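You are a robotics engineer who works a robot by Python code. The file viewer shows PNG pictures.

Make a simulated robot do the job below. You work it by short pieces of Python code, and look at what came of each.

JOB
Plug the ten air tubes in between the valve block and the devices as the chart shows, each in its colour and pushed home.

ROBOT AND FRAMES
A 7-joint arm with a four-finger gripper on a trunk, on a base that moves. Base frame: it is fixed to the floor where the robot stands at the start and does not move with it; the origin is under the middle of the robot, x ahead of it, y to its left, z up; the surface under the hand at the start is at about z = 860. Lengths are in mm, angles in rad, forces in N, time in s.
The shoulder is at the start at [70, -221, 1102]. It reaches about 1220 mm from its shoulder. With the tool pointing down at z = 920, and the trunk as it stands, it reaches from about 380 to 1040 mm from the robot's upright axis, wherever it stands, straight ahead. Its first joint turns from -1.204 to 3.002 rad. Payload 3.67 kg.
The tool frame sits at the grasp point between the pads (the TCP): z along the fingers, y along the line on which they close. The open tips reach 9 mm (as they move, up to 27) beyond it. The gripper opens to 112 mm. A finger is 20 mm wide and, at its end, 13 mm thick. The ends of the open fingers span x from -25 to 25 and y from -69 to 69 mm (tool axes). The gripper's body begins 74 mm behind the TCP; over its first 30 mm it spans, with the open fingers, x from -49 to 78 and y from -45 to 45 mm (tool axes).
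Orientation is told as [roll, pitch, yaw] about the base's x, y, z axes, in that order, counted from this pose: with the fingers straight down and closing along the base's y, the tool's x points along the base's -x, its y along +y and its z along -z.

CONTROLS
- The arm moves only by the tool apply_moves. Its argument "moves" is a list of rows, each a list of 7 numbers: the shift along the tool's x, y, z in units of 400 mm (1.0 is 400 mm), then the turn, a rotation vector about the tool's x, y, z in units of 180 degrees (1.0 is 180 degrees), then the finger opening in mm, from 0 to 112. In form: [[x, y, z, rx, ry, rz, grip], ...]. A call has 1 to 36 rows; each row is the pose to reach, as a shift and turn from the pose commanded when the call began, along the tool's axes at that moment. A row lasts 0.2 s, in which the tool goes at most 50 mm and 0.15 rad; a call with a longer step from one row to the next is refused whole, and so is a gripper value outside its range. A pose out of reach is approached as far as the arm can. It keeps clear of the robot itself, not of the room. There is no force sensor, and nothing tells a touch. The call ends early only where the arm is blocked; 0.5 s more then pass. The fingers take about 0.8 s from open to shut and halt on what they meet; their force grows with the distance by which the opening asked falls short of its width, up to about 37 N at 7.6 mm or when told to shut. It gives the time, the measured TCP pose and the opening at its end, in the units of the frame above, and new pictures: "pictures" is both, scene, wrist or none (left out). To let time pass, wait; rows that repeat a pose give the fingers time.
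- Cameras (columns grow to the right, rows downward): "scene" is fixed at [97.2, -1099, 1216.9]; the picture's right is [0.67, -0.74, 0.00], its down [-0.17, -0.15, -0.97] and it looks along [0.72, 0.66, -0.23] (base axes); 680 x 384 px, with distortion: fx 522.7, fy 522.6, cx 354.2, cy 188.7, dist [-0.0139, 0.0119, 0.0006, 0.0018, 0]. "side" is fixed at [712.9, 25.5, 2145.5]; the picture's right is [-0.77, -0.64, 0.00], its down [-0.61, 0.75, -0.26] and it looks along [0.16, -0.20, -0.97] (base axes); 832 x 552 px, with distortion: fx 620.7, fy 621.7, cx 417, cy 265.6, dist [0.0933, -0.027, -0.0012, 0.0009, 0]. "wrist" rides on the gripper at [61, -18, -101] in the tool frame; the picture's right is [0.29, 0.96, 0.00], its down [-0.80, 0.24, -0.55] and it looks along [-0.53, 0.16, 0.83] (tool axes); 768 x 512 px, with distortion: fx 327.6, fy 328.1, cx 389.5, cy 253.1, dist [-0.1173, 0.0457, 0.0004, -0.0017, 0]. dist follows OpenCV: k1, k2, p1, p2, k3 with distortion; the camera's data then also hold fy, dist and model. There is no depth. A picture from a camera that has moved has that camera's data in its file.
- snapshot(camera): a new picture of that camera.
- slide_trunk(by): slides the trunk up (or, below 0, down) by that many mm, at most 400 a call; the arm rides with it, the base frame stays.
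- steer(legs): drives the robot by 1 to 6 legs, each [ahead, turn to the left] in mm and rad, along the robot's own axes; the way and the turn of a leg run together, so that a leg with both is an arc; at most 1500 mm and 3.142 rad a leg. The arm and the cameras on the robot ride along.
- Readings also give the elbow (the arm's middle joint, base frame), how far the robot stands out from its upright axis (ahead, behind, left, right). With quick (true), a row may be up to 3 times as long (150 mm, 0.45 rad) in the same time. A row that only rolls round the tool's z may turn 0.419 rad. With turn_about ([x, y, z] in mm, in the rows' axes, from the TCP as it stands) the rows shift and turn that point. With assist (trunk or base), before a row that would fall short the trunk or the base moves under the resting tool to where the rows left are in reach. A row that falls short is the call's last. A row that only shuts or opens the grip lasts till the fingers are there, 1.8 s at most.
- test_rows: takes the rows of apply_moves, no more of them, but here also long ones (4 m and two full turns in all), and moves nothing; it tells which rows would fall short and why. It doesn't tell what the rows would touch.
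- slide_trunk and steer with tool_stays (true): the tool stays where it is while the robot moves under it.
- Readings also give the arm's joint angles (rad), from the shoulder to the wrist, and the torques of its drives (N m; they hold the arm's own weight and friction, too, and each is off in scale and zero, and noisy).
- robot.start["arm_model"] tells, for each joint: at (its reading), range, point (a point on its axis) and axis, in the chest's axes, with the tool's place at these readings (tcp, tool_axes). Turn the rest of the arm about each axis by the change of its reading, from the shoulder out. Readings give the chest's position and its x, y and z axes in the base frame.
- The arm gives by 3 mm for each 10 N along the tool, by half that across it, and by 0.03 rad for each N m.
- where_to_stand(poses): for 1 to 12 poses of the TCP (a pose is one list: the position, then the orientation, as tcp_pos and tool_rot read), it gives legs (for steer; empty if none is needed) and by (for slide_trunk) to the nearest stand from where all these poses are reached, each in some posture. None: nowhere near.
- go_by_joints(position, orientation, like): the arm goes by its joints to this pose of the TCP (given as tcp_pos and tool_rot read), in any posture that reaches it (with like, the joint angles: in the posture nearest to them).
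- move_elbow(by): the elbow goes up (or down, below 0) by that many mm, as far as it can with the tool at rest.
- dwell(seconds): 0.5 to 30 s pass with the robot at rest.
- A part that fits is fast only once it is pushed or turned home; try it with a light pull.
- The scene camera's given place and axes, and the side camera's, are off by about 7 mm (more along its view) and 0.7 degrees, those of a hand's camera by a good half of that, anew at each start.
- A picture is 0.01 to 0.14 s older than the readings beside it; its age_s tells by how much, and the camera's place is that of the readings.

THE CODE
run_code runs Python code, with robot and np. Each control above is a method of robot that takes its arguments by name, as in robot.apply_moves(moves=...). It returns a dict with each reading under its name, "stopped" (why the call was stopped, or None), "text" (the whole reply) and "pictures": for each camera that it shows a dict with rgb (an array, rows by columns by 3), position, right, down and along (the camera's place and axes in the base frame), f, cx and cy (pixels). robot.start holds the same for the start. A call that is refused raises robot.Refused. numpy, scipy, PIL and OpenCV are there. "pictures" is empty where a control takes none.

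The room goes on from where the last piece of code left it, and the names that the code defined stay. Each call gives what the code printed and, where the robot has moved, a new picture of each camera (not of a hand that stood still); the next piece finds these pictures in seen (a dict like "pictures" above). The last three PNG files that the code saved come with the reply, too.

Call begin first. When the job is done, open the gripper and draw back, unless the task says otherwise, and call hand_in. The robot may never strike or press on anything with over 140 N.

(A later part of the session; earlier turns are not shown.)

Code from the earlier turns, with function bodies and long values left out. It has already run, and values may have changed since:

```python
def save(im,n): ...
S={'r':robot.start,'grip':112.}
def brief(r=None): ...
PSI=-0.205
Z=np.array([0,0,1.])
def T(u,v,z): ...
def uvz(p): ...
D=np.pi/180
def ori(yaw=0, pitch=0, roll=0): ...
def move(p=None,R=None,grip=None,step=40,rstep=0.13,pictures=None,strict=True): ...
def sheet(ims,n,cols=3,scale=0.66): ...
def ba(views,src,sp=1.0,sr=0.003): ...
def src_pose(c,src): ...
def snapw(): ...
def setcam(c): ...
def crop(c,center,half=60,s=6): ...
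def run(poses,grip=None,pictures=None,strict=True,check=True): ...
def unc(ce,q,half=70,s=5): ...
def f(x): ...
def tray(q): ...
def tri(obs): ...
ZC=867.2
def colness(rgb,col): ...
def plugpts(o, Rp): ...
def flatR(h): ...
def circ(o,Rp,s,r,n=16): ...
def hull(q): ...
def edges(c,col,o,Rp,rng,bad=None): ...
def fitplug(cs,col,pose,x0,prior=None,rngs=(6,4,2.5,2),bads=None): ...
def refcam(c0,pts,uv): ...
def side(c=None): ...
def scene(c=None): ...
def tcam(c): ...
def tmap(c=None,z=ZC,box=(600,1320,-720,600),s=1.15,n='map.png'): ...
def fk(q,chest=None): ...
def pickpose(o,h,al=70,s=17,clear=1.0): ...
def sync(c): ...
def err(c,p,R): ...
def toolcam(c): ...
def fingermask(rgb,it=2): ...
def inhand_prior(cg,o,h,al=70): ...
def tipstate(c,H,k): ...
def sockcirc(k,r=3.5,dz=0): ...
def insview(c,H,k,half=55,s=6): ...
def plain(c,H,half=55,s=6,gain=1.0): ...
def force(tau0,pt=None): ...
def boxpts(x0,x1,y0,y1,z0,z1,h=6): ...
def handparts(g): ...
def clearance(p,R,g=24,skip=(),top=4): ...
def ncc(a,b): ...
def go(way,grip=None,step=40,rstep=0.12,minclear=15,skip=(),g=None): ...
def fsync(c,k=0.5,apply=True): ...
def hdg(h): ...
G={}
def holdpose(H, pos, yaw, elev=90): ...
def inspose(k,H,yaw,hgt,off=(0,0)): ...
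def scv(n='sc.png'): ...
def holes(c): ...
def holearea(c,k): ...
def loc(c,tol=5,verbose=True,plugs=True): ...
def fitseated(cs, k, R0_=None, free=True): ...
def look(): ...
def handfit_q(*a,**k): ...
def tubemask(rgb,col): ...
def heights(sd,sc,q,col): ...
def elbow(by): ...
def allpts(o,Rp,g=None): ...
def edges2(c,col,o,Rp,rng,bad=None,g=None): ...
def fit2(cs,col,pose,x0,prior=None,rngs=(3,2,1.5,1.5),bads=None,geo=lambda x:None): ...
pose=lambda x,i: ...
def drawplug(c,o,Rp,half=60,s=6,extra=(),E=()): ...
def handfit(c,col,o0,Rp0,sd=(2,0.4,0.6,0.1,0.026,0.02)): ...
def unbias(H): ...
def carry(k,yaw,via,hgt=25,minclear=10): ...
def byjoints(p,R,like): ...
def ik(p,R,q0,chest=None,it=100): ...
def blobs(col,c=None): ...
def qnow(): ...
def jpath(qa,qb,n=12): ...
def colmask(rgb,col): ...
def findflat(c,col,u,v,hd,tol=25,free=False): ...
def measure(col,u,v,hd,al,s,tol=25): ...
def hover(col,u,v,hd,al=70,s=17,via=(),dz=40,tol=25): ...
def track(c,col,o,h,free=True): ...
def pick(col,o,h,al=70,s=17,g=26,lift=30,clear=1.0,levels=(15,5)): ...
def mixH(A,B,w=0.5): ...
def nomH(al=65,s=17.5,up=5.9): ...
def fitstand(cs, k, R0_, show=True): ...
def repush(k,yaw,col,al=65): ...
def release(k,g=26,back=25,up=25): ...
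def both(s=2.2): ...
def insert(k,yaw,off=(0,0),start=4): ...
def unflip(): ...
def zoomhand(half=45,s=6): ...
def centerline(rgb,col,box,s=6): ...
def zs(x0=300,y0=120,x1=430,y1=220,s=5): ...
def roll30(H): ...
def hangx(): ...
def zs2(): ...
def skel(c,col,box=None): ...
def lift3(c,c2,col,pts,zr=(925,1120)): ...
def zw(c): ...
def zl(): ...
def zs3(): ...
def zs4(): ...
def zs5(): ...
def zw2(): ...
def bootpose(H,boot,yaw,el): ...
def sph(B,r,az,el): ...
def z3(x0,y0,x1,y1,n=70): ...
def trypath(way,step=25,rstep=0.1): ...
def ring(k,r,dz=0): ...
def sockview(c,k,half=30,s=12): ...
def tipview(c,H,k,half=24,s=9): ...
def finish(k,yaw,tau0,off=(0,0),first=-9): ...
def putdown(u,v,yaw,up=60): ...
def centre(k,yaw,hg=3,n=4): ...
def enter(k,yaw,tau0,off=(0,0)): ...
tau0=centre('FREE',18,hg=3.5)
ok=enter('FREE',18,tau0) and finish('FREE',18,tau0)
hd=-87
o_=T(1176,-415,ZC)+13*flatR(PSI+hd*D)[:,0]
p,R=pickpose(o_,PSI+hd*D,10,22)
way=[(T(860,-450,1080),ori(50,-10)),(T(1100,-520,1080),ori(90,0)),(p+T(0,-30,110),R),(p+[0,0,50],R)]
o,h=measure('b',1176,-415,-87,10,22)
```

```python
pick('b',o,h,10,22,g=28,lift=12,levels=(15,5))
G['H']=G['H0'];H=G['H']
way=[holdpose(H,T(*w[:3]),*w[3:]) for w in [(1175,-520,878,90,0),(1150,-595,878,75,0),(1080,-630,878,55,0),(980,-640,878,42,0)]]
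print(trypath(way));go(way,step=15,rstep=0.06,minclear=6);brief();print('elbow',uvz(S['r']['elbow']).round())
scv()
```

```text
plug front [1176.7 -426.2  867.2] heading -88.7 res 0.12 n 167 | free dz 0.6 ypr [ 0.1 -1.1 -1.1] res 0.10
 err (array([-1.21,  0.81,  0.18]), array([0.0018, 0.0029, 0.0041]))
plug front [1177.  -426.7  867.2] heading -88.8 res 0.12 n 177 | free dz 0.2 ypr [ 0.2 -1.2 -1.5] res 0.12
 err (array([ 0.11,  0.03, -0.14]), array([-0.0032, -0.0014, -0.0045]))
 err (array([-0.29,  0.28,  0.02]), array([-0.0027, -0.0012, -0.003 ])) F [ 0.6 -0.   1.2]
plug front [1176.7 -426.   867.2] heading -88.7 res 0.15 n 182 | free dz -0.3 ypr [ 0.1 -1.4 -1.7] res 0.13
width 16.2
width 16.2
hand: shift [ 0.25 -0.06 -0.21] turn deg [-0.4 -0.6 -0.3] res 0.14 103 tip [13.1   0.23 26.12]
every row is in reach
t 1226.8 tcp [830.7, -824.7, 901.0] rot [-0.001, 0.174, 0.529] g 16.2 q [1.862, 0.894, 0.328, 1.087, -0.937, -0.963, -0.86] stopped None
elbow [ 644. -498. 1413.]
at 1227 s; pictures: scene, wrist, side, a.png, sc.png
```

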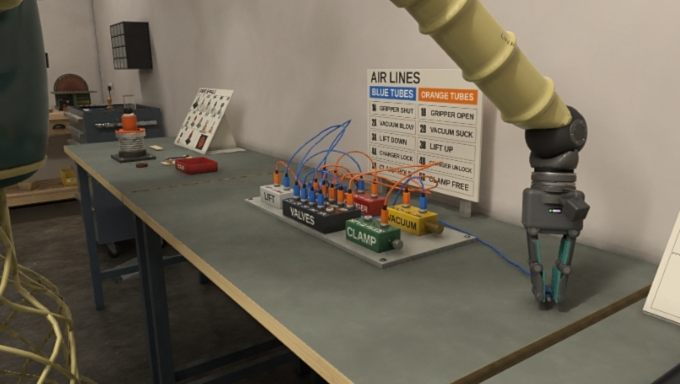

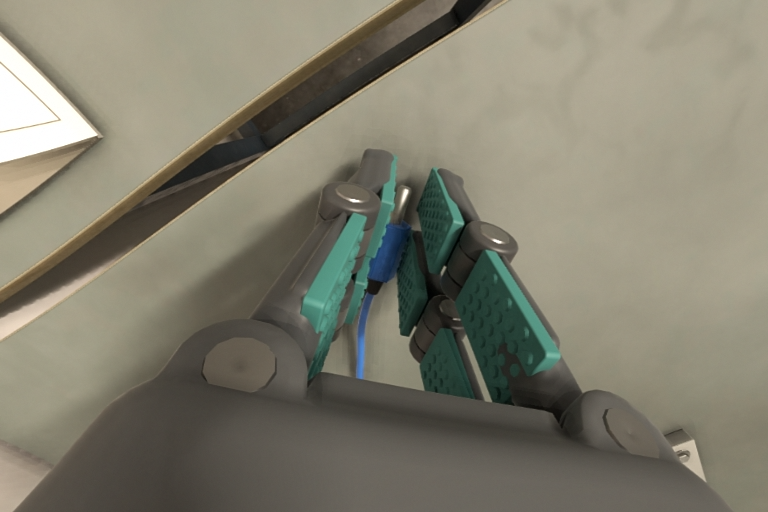

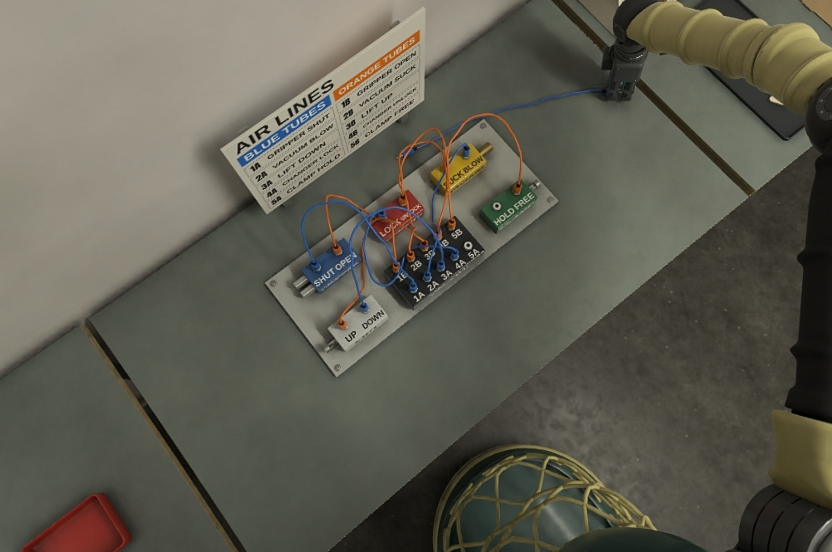

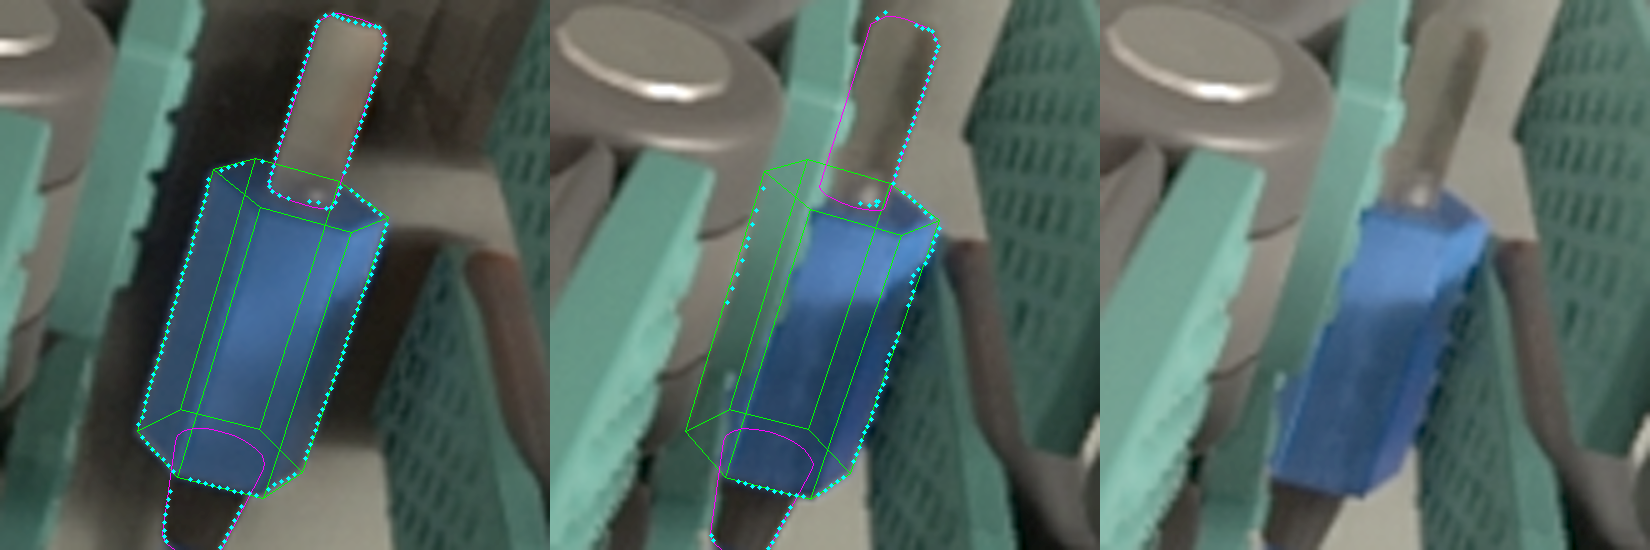

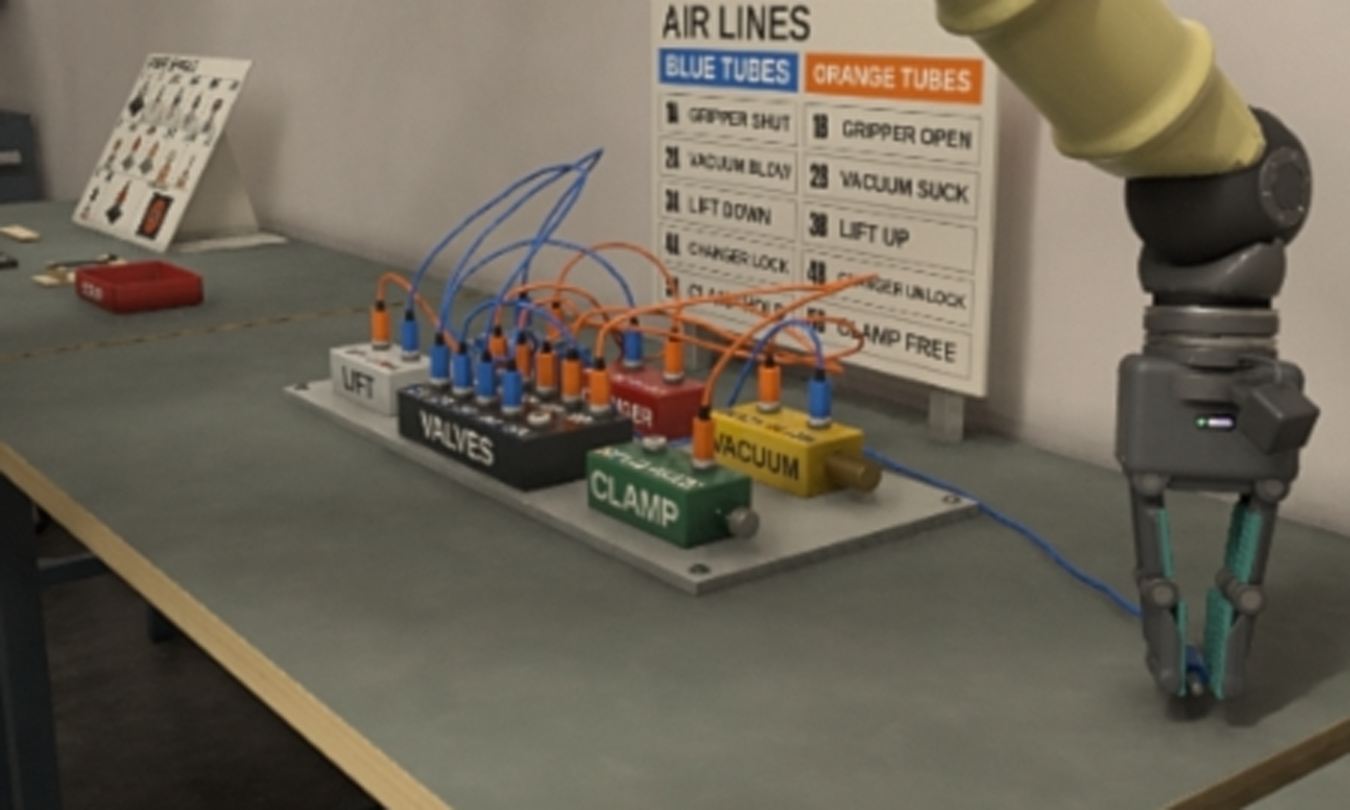

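```python
way=[holdpose(H,T(*w[:3]),*w[3:]) for w in [(850,-645,878,35,0),(740,-645,878,30,0),(665,-640,878,25,0)]]
print(trypath(way));go(way,step=12,rstep=0.06,minclear=6);brief();print('elbow',uvz(S['r']['elbow']).round())
blobs('b');scv()
```

```text
every row is in reach
t 1233.6 tcp [522.4, -761.6, 899.1] rot [0.006, 0.174, 0.234] g 16.2 q [2.635, 1.093, -0.508, 1.784, -1.232, -0.679, -0.384] stopped None
elbow [ 449. -570. 1529.]
b [1110.  -25.] axis 131 257
b [1106.  -42.] axis 96 267
b [1099.  -60.] axis 11 615
b [1052.  109.] axis 93 1064
b [1051.  144.] axis 90 177
b [ 964. -107.] axis 17 877
b [957.  95.] axis 149 478
b [929. -11.] axis 140 696
b [ 928. -125.] axis 137 736
b [927. -50.] axis 132 581
b [923. -85.] axis 86 388
at 1234 s; pictures: scene, wrist, side, sc.png
```

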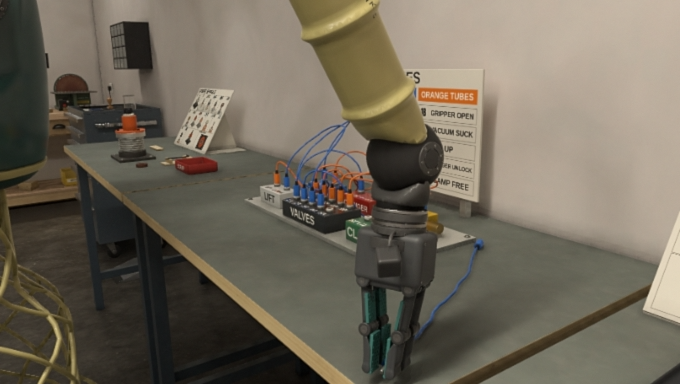

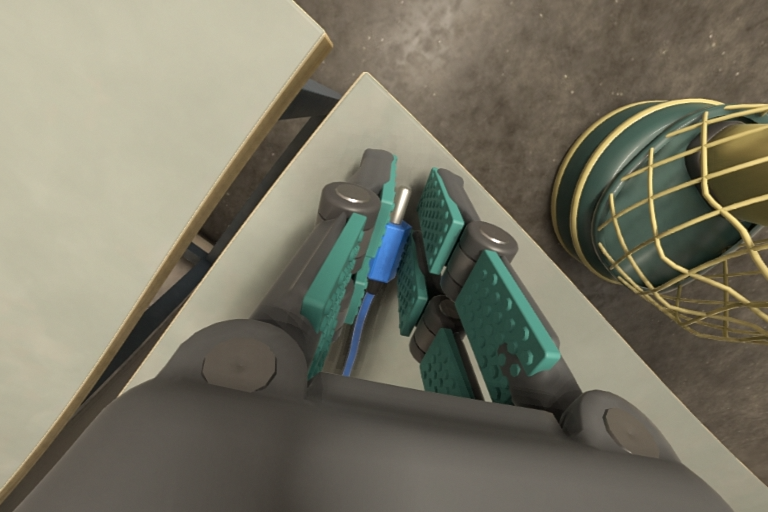

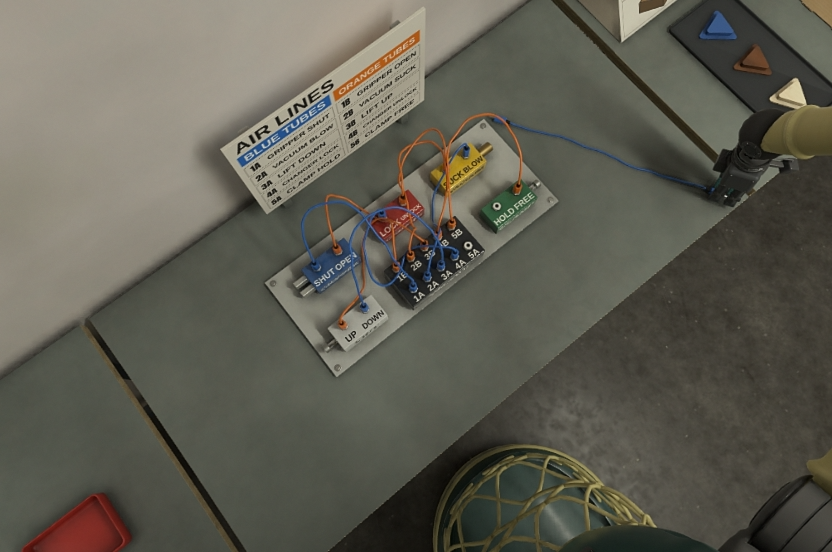

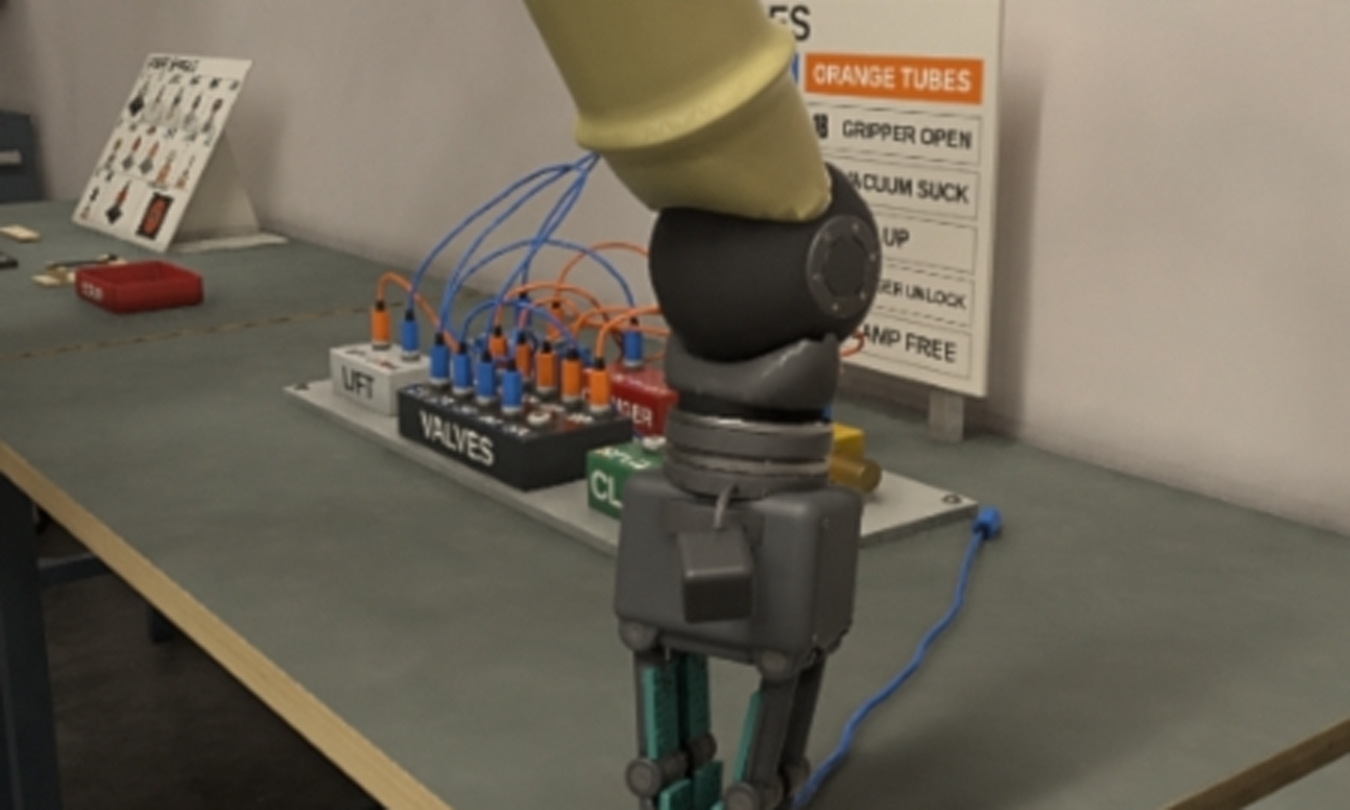

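```python
way=[holdpose(H,T(*w[:3]),*w[3:]) for w in [(655,-560,886,8,-8),(660,-430,888,-10,-12),(670,-280,888,-32,-12),(672,-150,888,-45,-12),(675,0,888,-58,-10),(680,150,886,-62,0)]]
print(trypath(way))
go(way[:3],step=14,rstep=0.06,minclear=6);brief();print('elbow',uvz(S['r']['elbow']).round())
go(way[3:],step=14,rstep=0.06,minclear=6);brief();print('elbow',uvz(S['r']['elbow']).round())
scv()
```

```text
every row is in reach
t 1240.3 tcp [602.8, -415.5, 910.8] rot [0.005, 0.386, -0.757] g 16.2 q [2.265, 0.773, -0.08, 2.147, -0.883, -0.539, 0.848] stopped None
elbow [ 621. -465. 1561.]
t 1247.2 tcp [694.9, 8.2, 909.5] rot [0.004, 0.181, -1.291] g 16.2 q [2.168, -0.271, 0.367, 2.251, -0.23, 0.098, 1.749] stopped None
elbow [ 739.   53. 1602.]
at 1247 s; pictures: scene, wrist, side, sc.png
```

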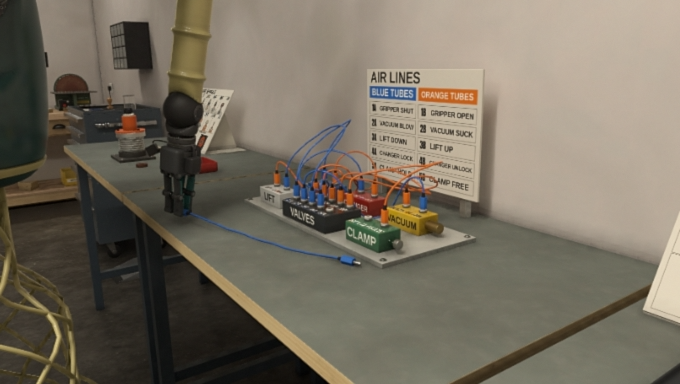

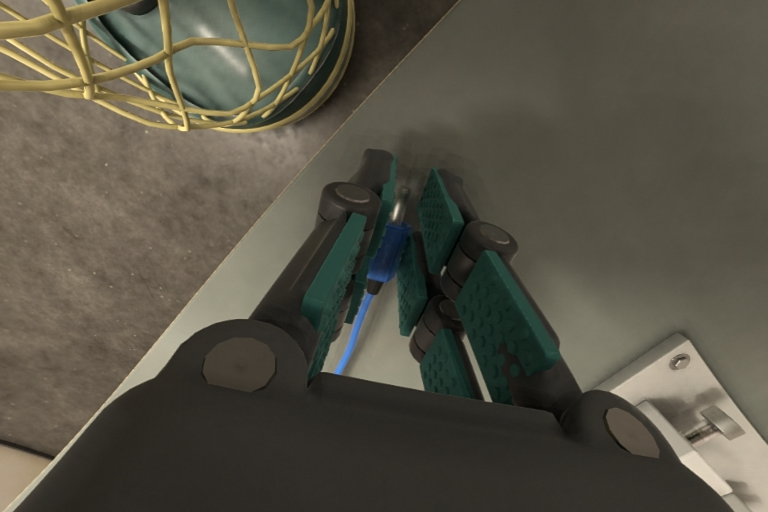

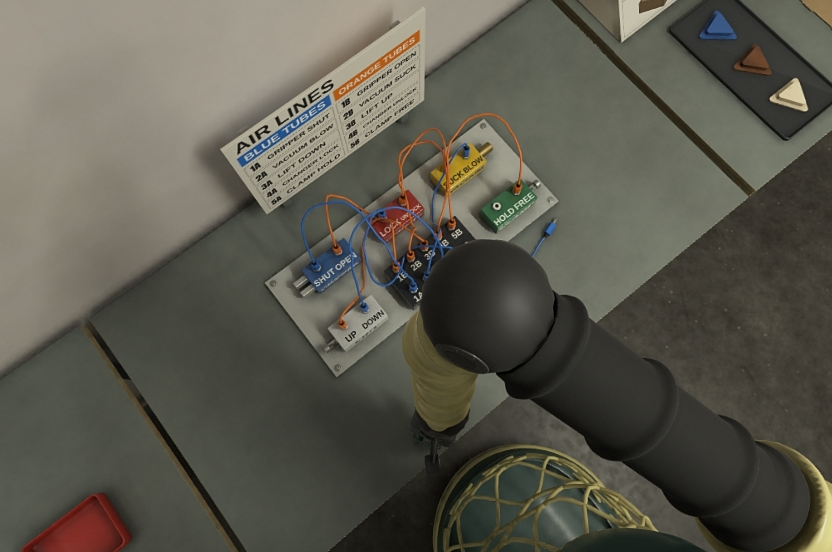

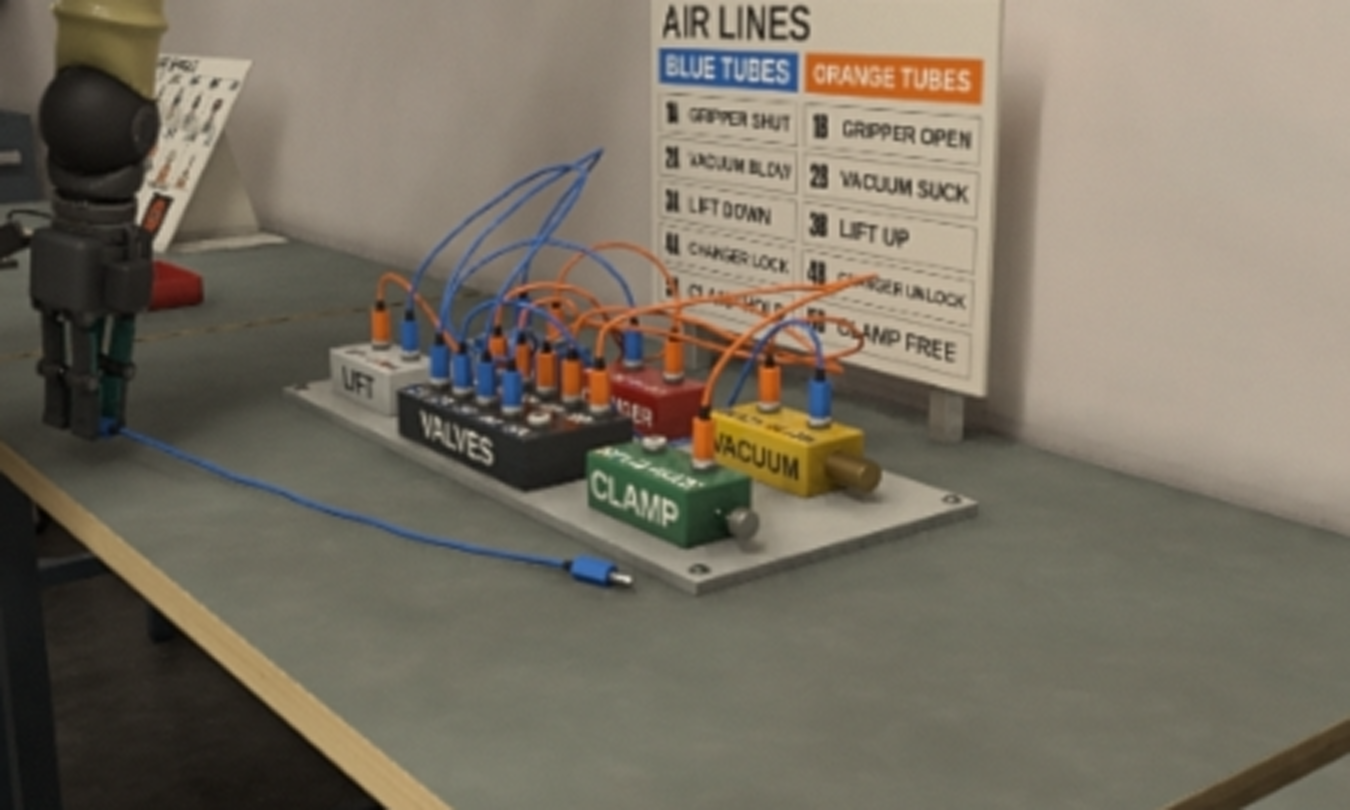

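```python
go([holdpose(H,T(675,185,880),-64,0)],step=10,rstep=0.06,minclear=5);brief();fsync(look(),0.7)
putdown(675,186,-64,up=70);brief()
way=[(T(720,50,1060),ori(-40,25)),(T(740,-150,1080),ori(30,20)),(T(770,-270,1060),ori(100,25))]
print(trypath(way));go(way[:1],grip=44);brief()
```

```text
t 1248.6 tcp [697.4, 43.5, 904.5] rot [0.001, 0.177, -1.322] g 16.2 q [2.166, -0.33, 0.408, 2.22, -0.169, 0.093, 1.785] stopped None
[(2.2, 'finger', 'table'), (46.8, 'knuckle', 'table')]
t 1252.5 tcp [698.7, 41.6, 963.6] rot [0.001, 0.177, -1.321] g 30.3 q [2.29, -0.278, 0.464, 2.276, -0.138, 0.019, 1.768] stopped None
every row is in reach
t 1254.0 tcp [714.6, -97.6, 1058.9] rot [0.0, 0.436, -0.899] g 44.2 q [2.302, 0.363, 0.449, 2.251, -0.497, -0.525, 1.332] stopped None
at 1254 s; pictures: scene, wrist, side
```

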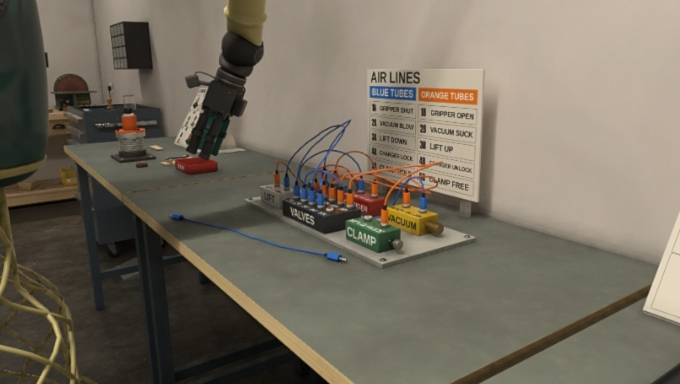

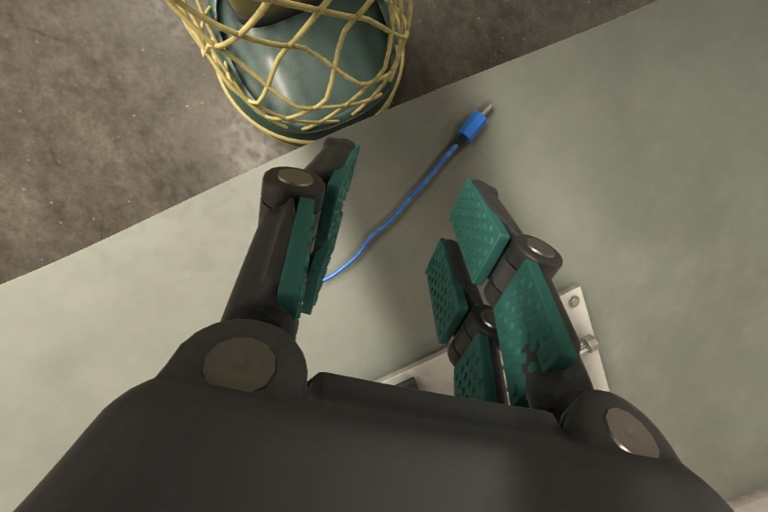

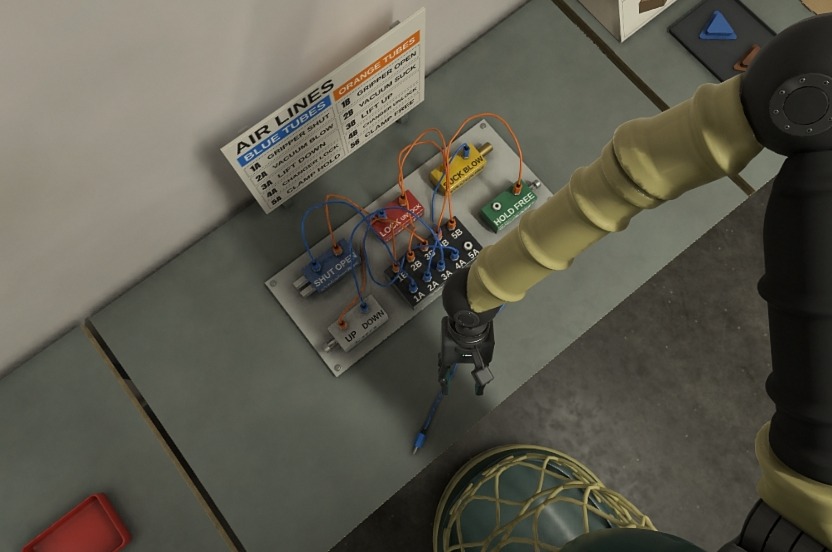

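```python
go(way[1:],grip=44);brief();blobs('b')
H=nomH(65,18)
for yaw in(0,15,25,35,45): print(yaw,clearance(*inspose('HOLD',H,yaw,-16),22,skip=['HOLD'],top=3))
o,h=hover('b',828,-283,-70,65,18,dz=45,tol=30)
```

```text
t 1258.9 tcp [698.4, -421.5, 1058.6] rot [-0.001, 0.43, 1.538] g 44.2 q [2.471, 0.602, 0.122, 2.34, -1.744, -0.93, -0.393] stopped None
b [1110.  -25.] axis 131 257
b [1107.  -42.] axis 90 231
b [1104.  -58.] axis 75 255
b [1052.  109.] axis 93 1050
b [1051.  143.] axis 83 230
b [ 968. -109.] axis 127 314
b [957.  96.] axis 155 480
b [924.  -8.] axis 69 298
b [ 923. -120.] axis 53 241
b [ 831. -285.] axis 110 991
b [681. 174.] axis 116 940
0 [(5.2, 'finger', 'clamp'), (16.0, 'finger', 'clamprod'), (22.0, 'finger', 'FREE')]
15 [(5.0, 'finger', 'clamp'), (13.1, 'finger', 'clamprod'), (17.1, 'knuckle', 'FREE')]
25 [(5.0, 'finger', 'clamp'), (13.0, 'finger', 'clamprod'), (13.3, 'knuckle', 'FREE')]
35 [(5.0, 'finger', 'clamp'), (8.8, 'finger', 'FREE'), (9.1, 'knuckle', 'FREE')]
45 [(2.5, 'finger', 'FREE'), (4.7, 'knuckle', 'FREE'), (5.0, 'finger', 'clamp')]
t 1260.9 tcp [749.2, -430.2, 937.6] rot [0.004, 1.136, 1.722] g 44.2 q [1.93, 0.154, 0.143, 2.138, -2.021, -1.393, 0.108] stopped None
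elbow [ 806. -175. 1499.]
plug front [ 833.9 -296.5  867.2] heading -72.7 res 0.13 124
  free fit: shift [-0.1  0.4  0.5] yaw,pitch,roll [-0.1  1.6 -0.4] res 0.1
clear [(19.3, 'knuckle', 'table'), (23.3, 'finger', 'plate'), (25.9, 'body', 'table')]
at 1261 s; pictures: scene, wrist, side, a.png
```

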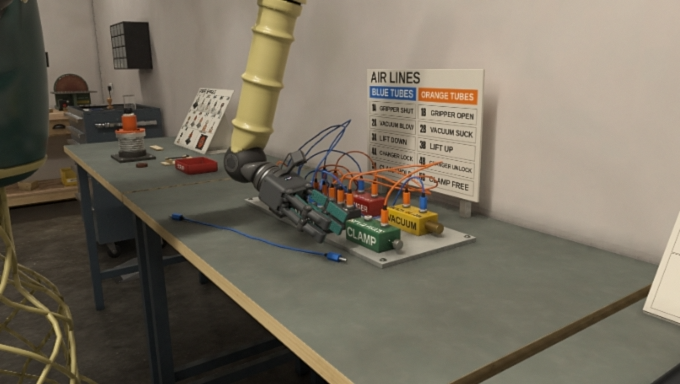

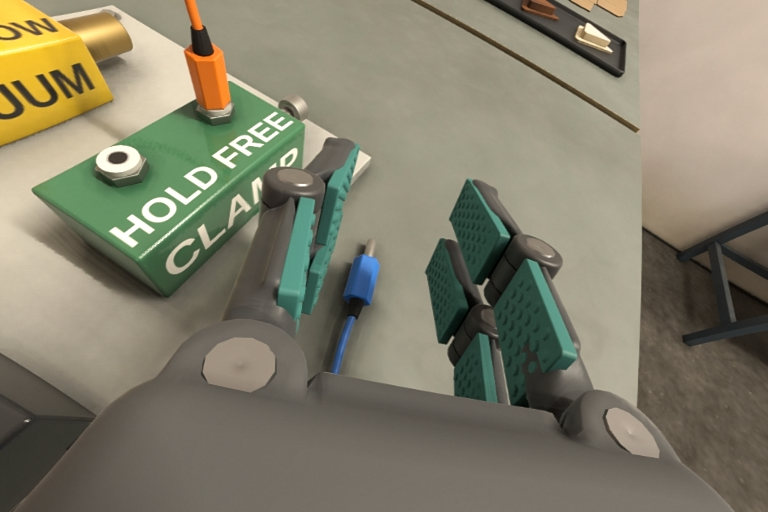

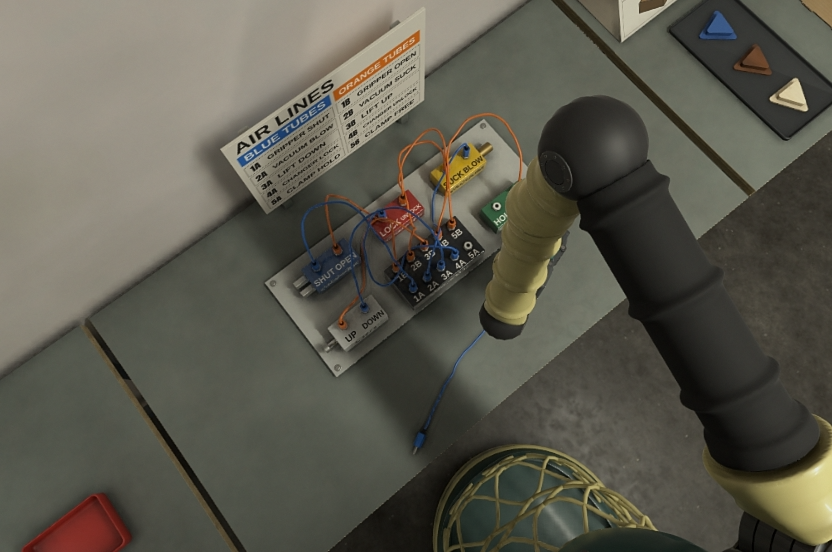

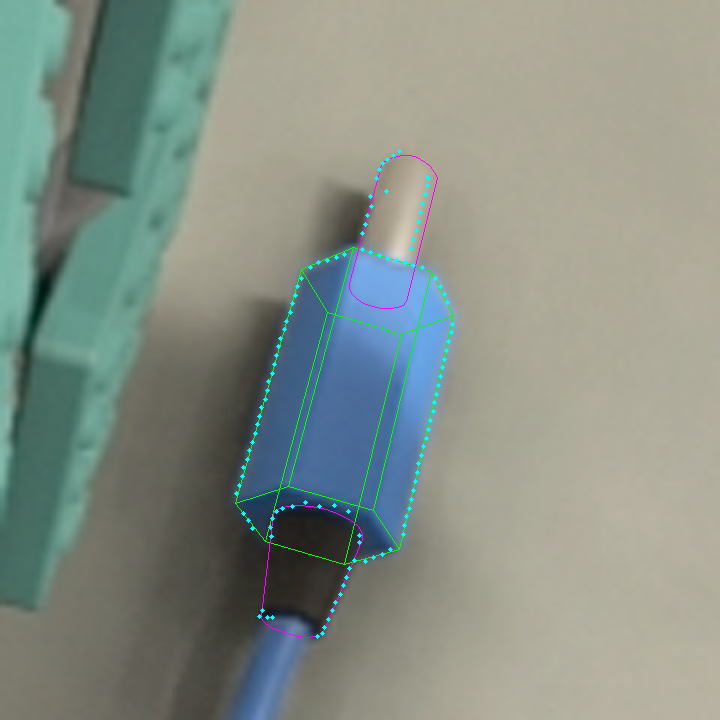

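```python
pick('b',o,h,65,18,g=26,lift=20,levels=(18,6))
G['H']=mixH(G['H'],G['H0'],0.5);H=G['H']
c=carry('HOLD',25,[(840,-290,915,108,15),(865,-270,948,95,50),(900,-253,958,55,78),(928,-246,953,28,88)],hgt=14,minclear=3)
save(both(),'x.png')
```

```text
plug front [ 834.1 -296.7  867.2] heading -72.6 res 0.14 n 135 | free dz 0.3 ypr [-0.  -0.5 -1.6] res 0.11
 err (array([ 1.59, -1.12, -0.86]), array([-0.0001,  0.0008, -0.0015]))
plug front [ 834.3 -296.6  867.2] heading -72.9 res 0.12 n 128 | free dz 0.1 ypr [ 0.  -0.4 -1.2] res 0.13
 err (array([-0.01,  0.24,  0.85]), array([ 0.0004,  0.0001, -0.0022]))
 err (array([0.16, 0.25, 0.13]), array([0.0003, 0.0008, 0.0013])) F [ 0.3 -0.7 -0.4]
plug front [ 834.4 -296.7  867.2] heading -72.7 res 0.11 n 125 | free dz -0.2 ypr [ 0.  -0.3 -0.9] res 0.11
width 16.2
width 16.2
hand: shift [ 0.59 -0.21 -0.47] turn deg [ 0.1 -0.   0.5] res 0.18 74 tip [-5.39 -0.11 54.76]
final clear [(5.3, 'finger', 'clamp'), (13.3, 'finger', 'clamprod'), (13.5, 'knuckle', 'FREE')]
t 1270.5 tcp [843.0, -439.8, 980.0] rot [0.008, -0.44, 0.225] g 16.2 q [2.269, 0.96, 0.257, 2.058, -1.923, -0.4, 0.737] stopped None
elbow [ 569. -523. 1521.]
(array([-0.47688076, -1.05653046, 14.50485507]), array([0.12, 0.26])) 5
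hand: shift [ 0.6  -0.15 -0.47] turn deg [ 1.7 -0.2  1. ] res 0.14 82 tip [-5.32 -0.46 54.74]
was [-5.22 -0.08 54.23]
at 1271 s; pictures: scene, wrist, side, sc.png, b.png, x.png
```

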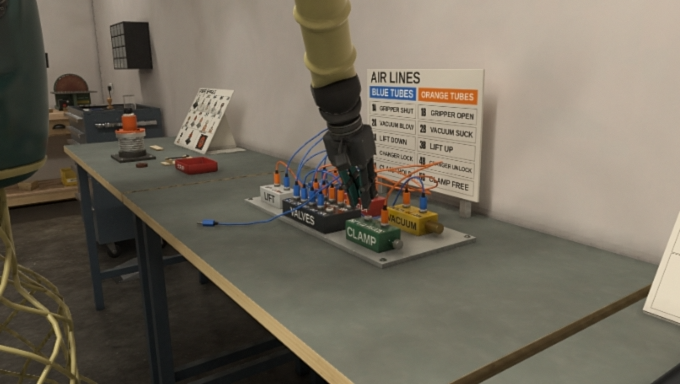

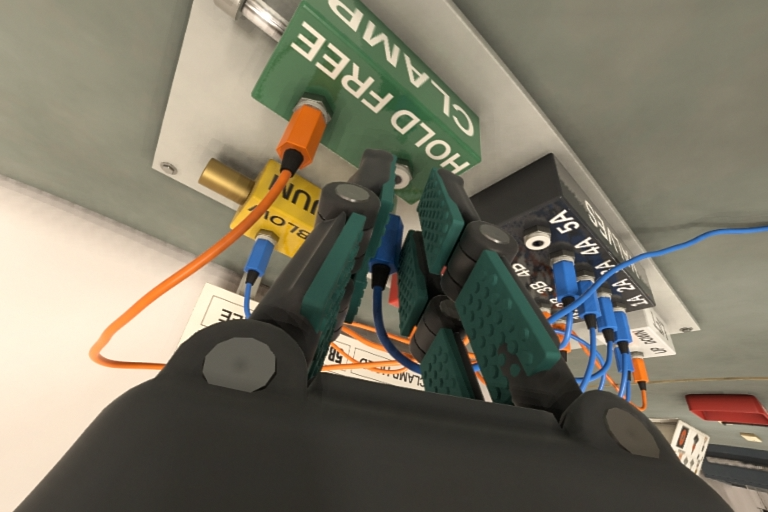

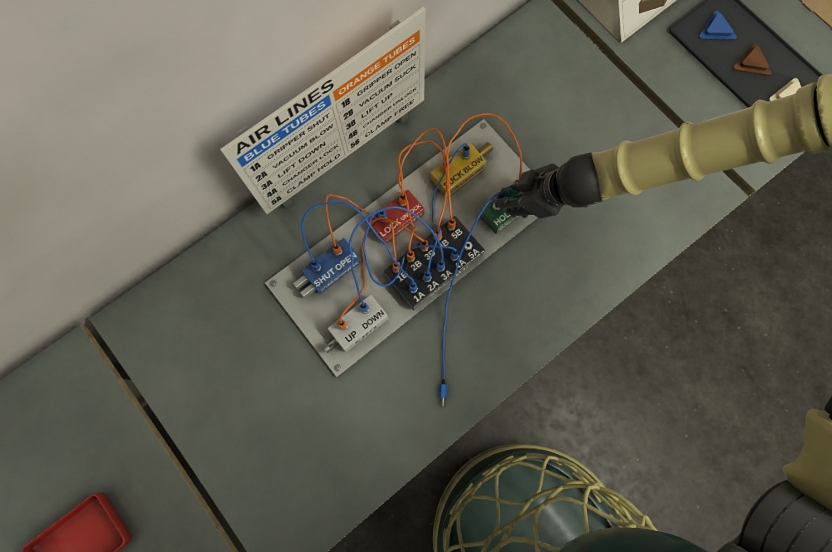

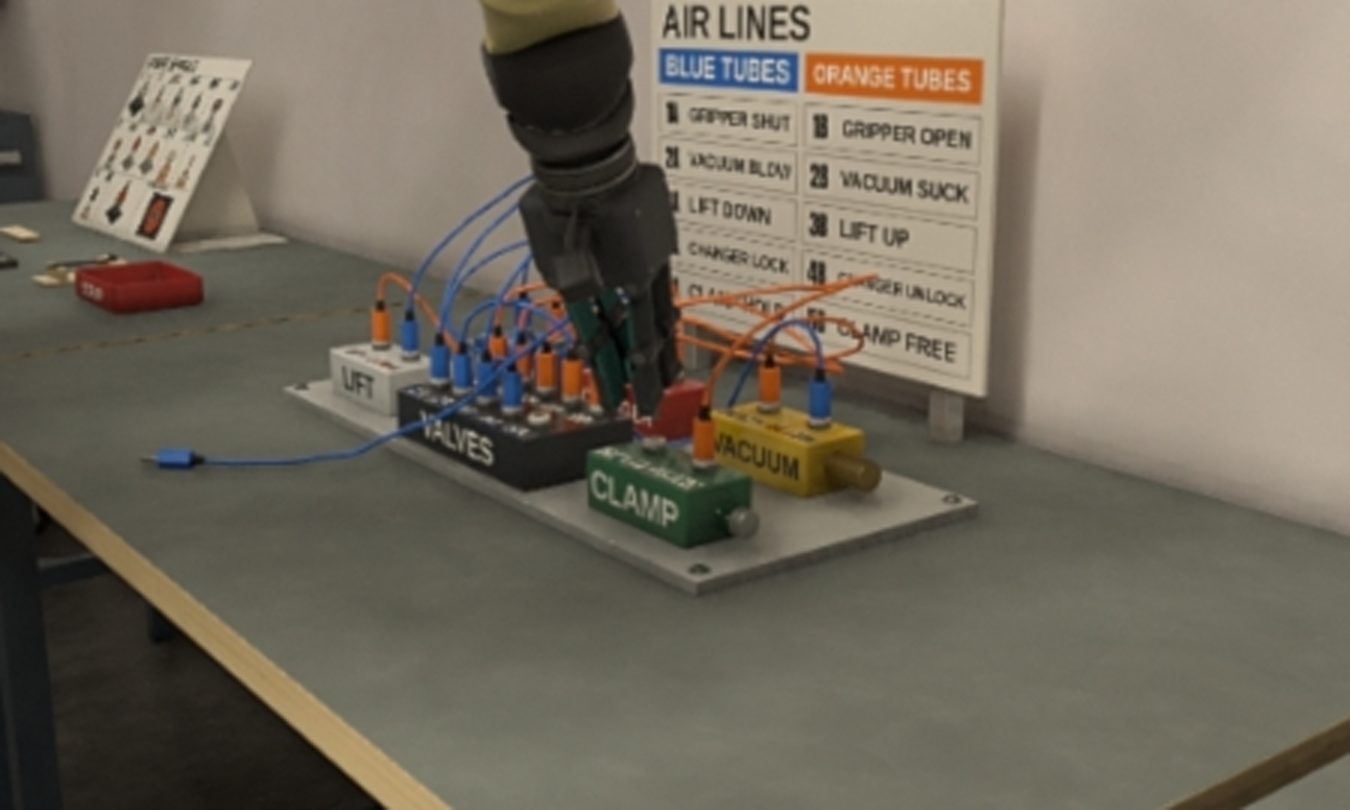

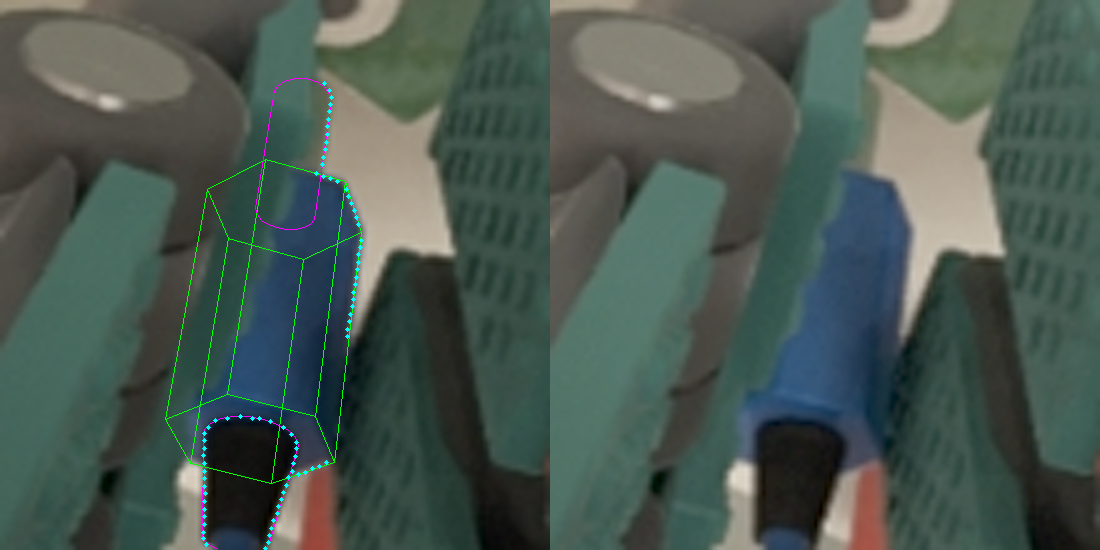

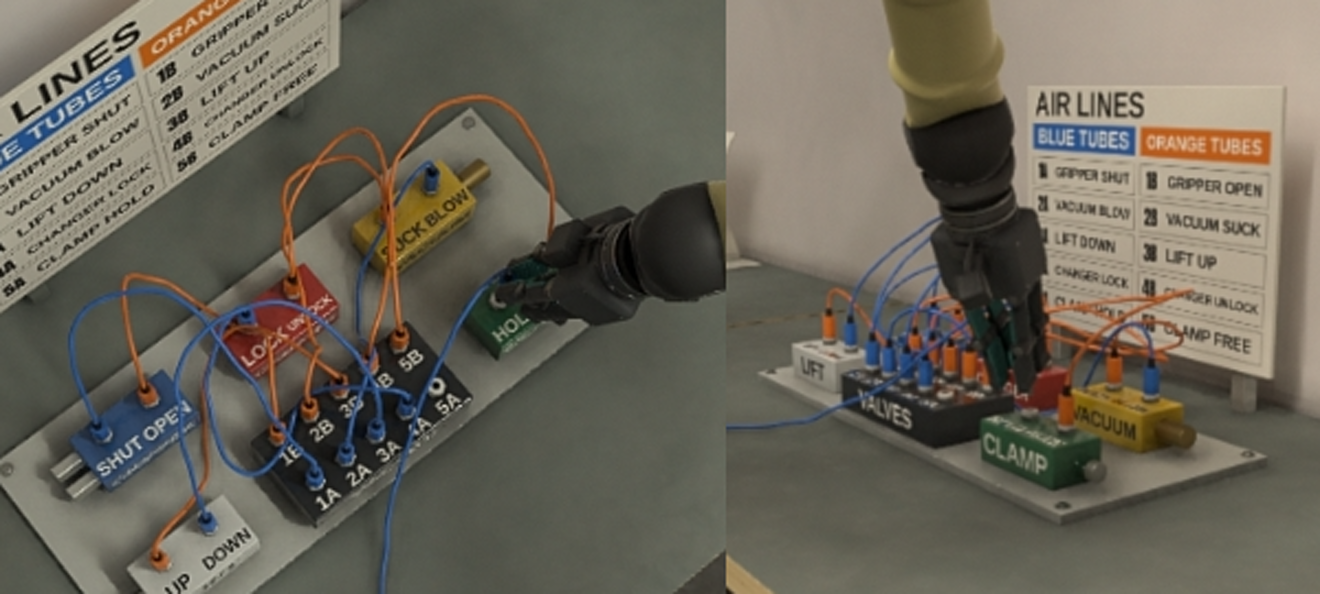

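```python
G['H']=mixH(G['H'],G['H3'],0.4)
tau0=centre('HOLD',25,hg=3.5)
ok=enter('HOLD',25,tau0) and finish('HOLD',25,tau0)
if ok:
    c=release('HOLD',24,25,25);sheet([G['seat']],'b.png',1,1)
```

```text
['5A'] ['4A', 'BLOW', '3A', 'FREE']
[1.32 0.55 3.88] [ 0.17 -0.18] ['5A'] ['4A', 'BLOW', '3A', 'FREE']
[-0.4   2.01  3.79] [-0.33  0.19] ['5A'] ['4A', 'BLOW', '3A', 'FREE']
[-0.05  1.11  3.65] [0.06 0.02] ['5A'] ['4A', 'BLOW', '3A', 'FREE']
[0.08 0.43 3.82] [0.02 0.03] ['5A'] ['4A', 'BLOW', '3A', 'FREE']
0 [-0.12 -0.43 -1.1 ] 5 [ 1.   0.4 -0.4]
-2.5 [ 0.16  0.03 -3.45] 5 [0.7 1.1 0.3]
-5 [ 0.19  0.06 -4.81] 5 [2.5 1.3 1.3]
-9 tip [ 0.14  0.09 -9.27] refit [ 0.04  0.33 -9.63] F [2.1 0.3 1.9] w 16.2 n 5
-24 tip [  0.57   0.27 -16.5 ] refit [  0.35  -0.39 -16.92] F [ 3.9  0.  13.2] w 16.2 n 5
-13.5 tip [ 5.00e-02  1.00e-02 -1.63e+01] refit [  0.29  -0.36 -16.78] F [ 3.3  1.  -6.3] w 16.2 n 5
-23 tip [  0.33   0.11 -16.45] refit [  0.45  -0.39 -16.86] F [ 2.4 -1.5  9.6] w 16.2 n 5
HOLD HOME
HOLD offset [ 0.34 -0.26 -0.81] roll 40.6 tilt [-0.9  0. ] res 0.2 76
at 1283 s; pictures: scene, wrist, side, c.png, a.png, b.png
```

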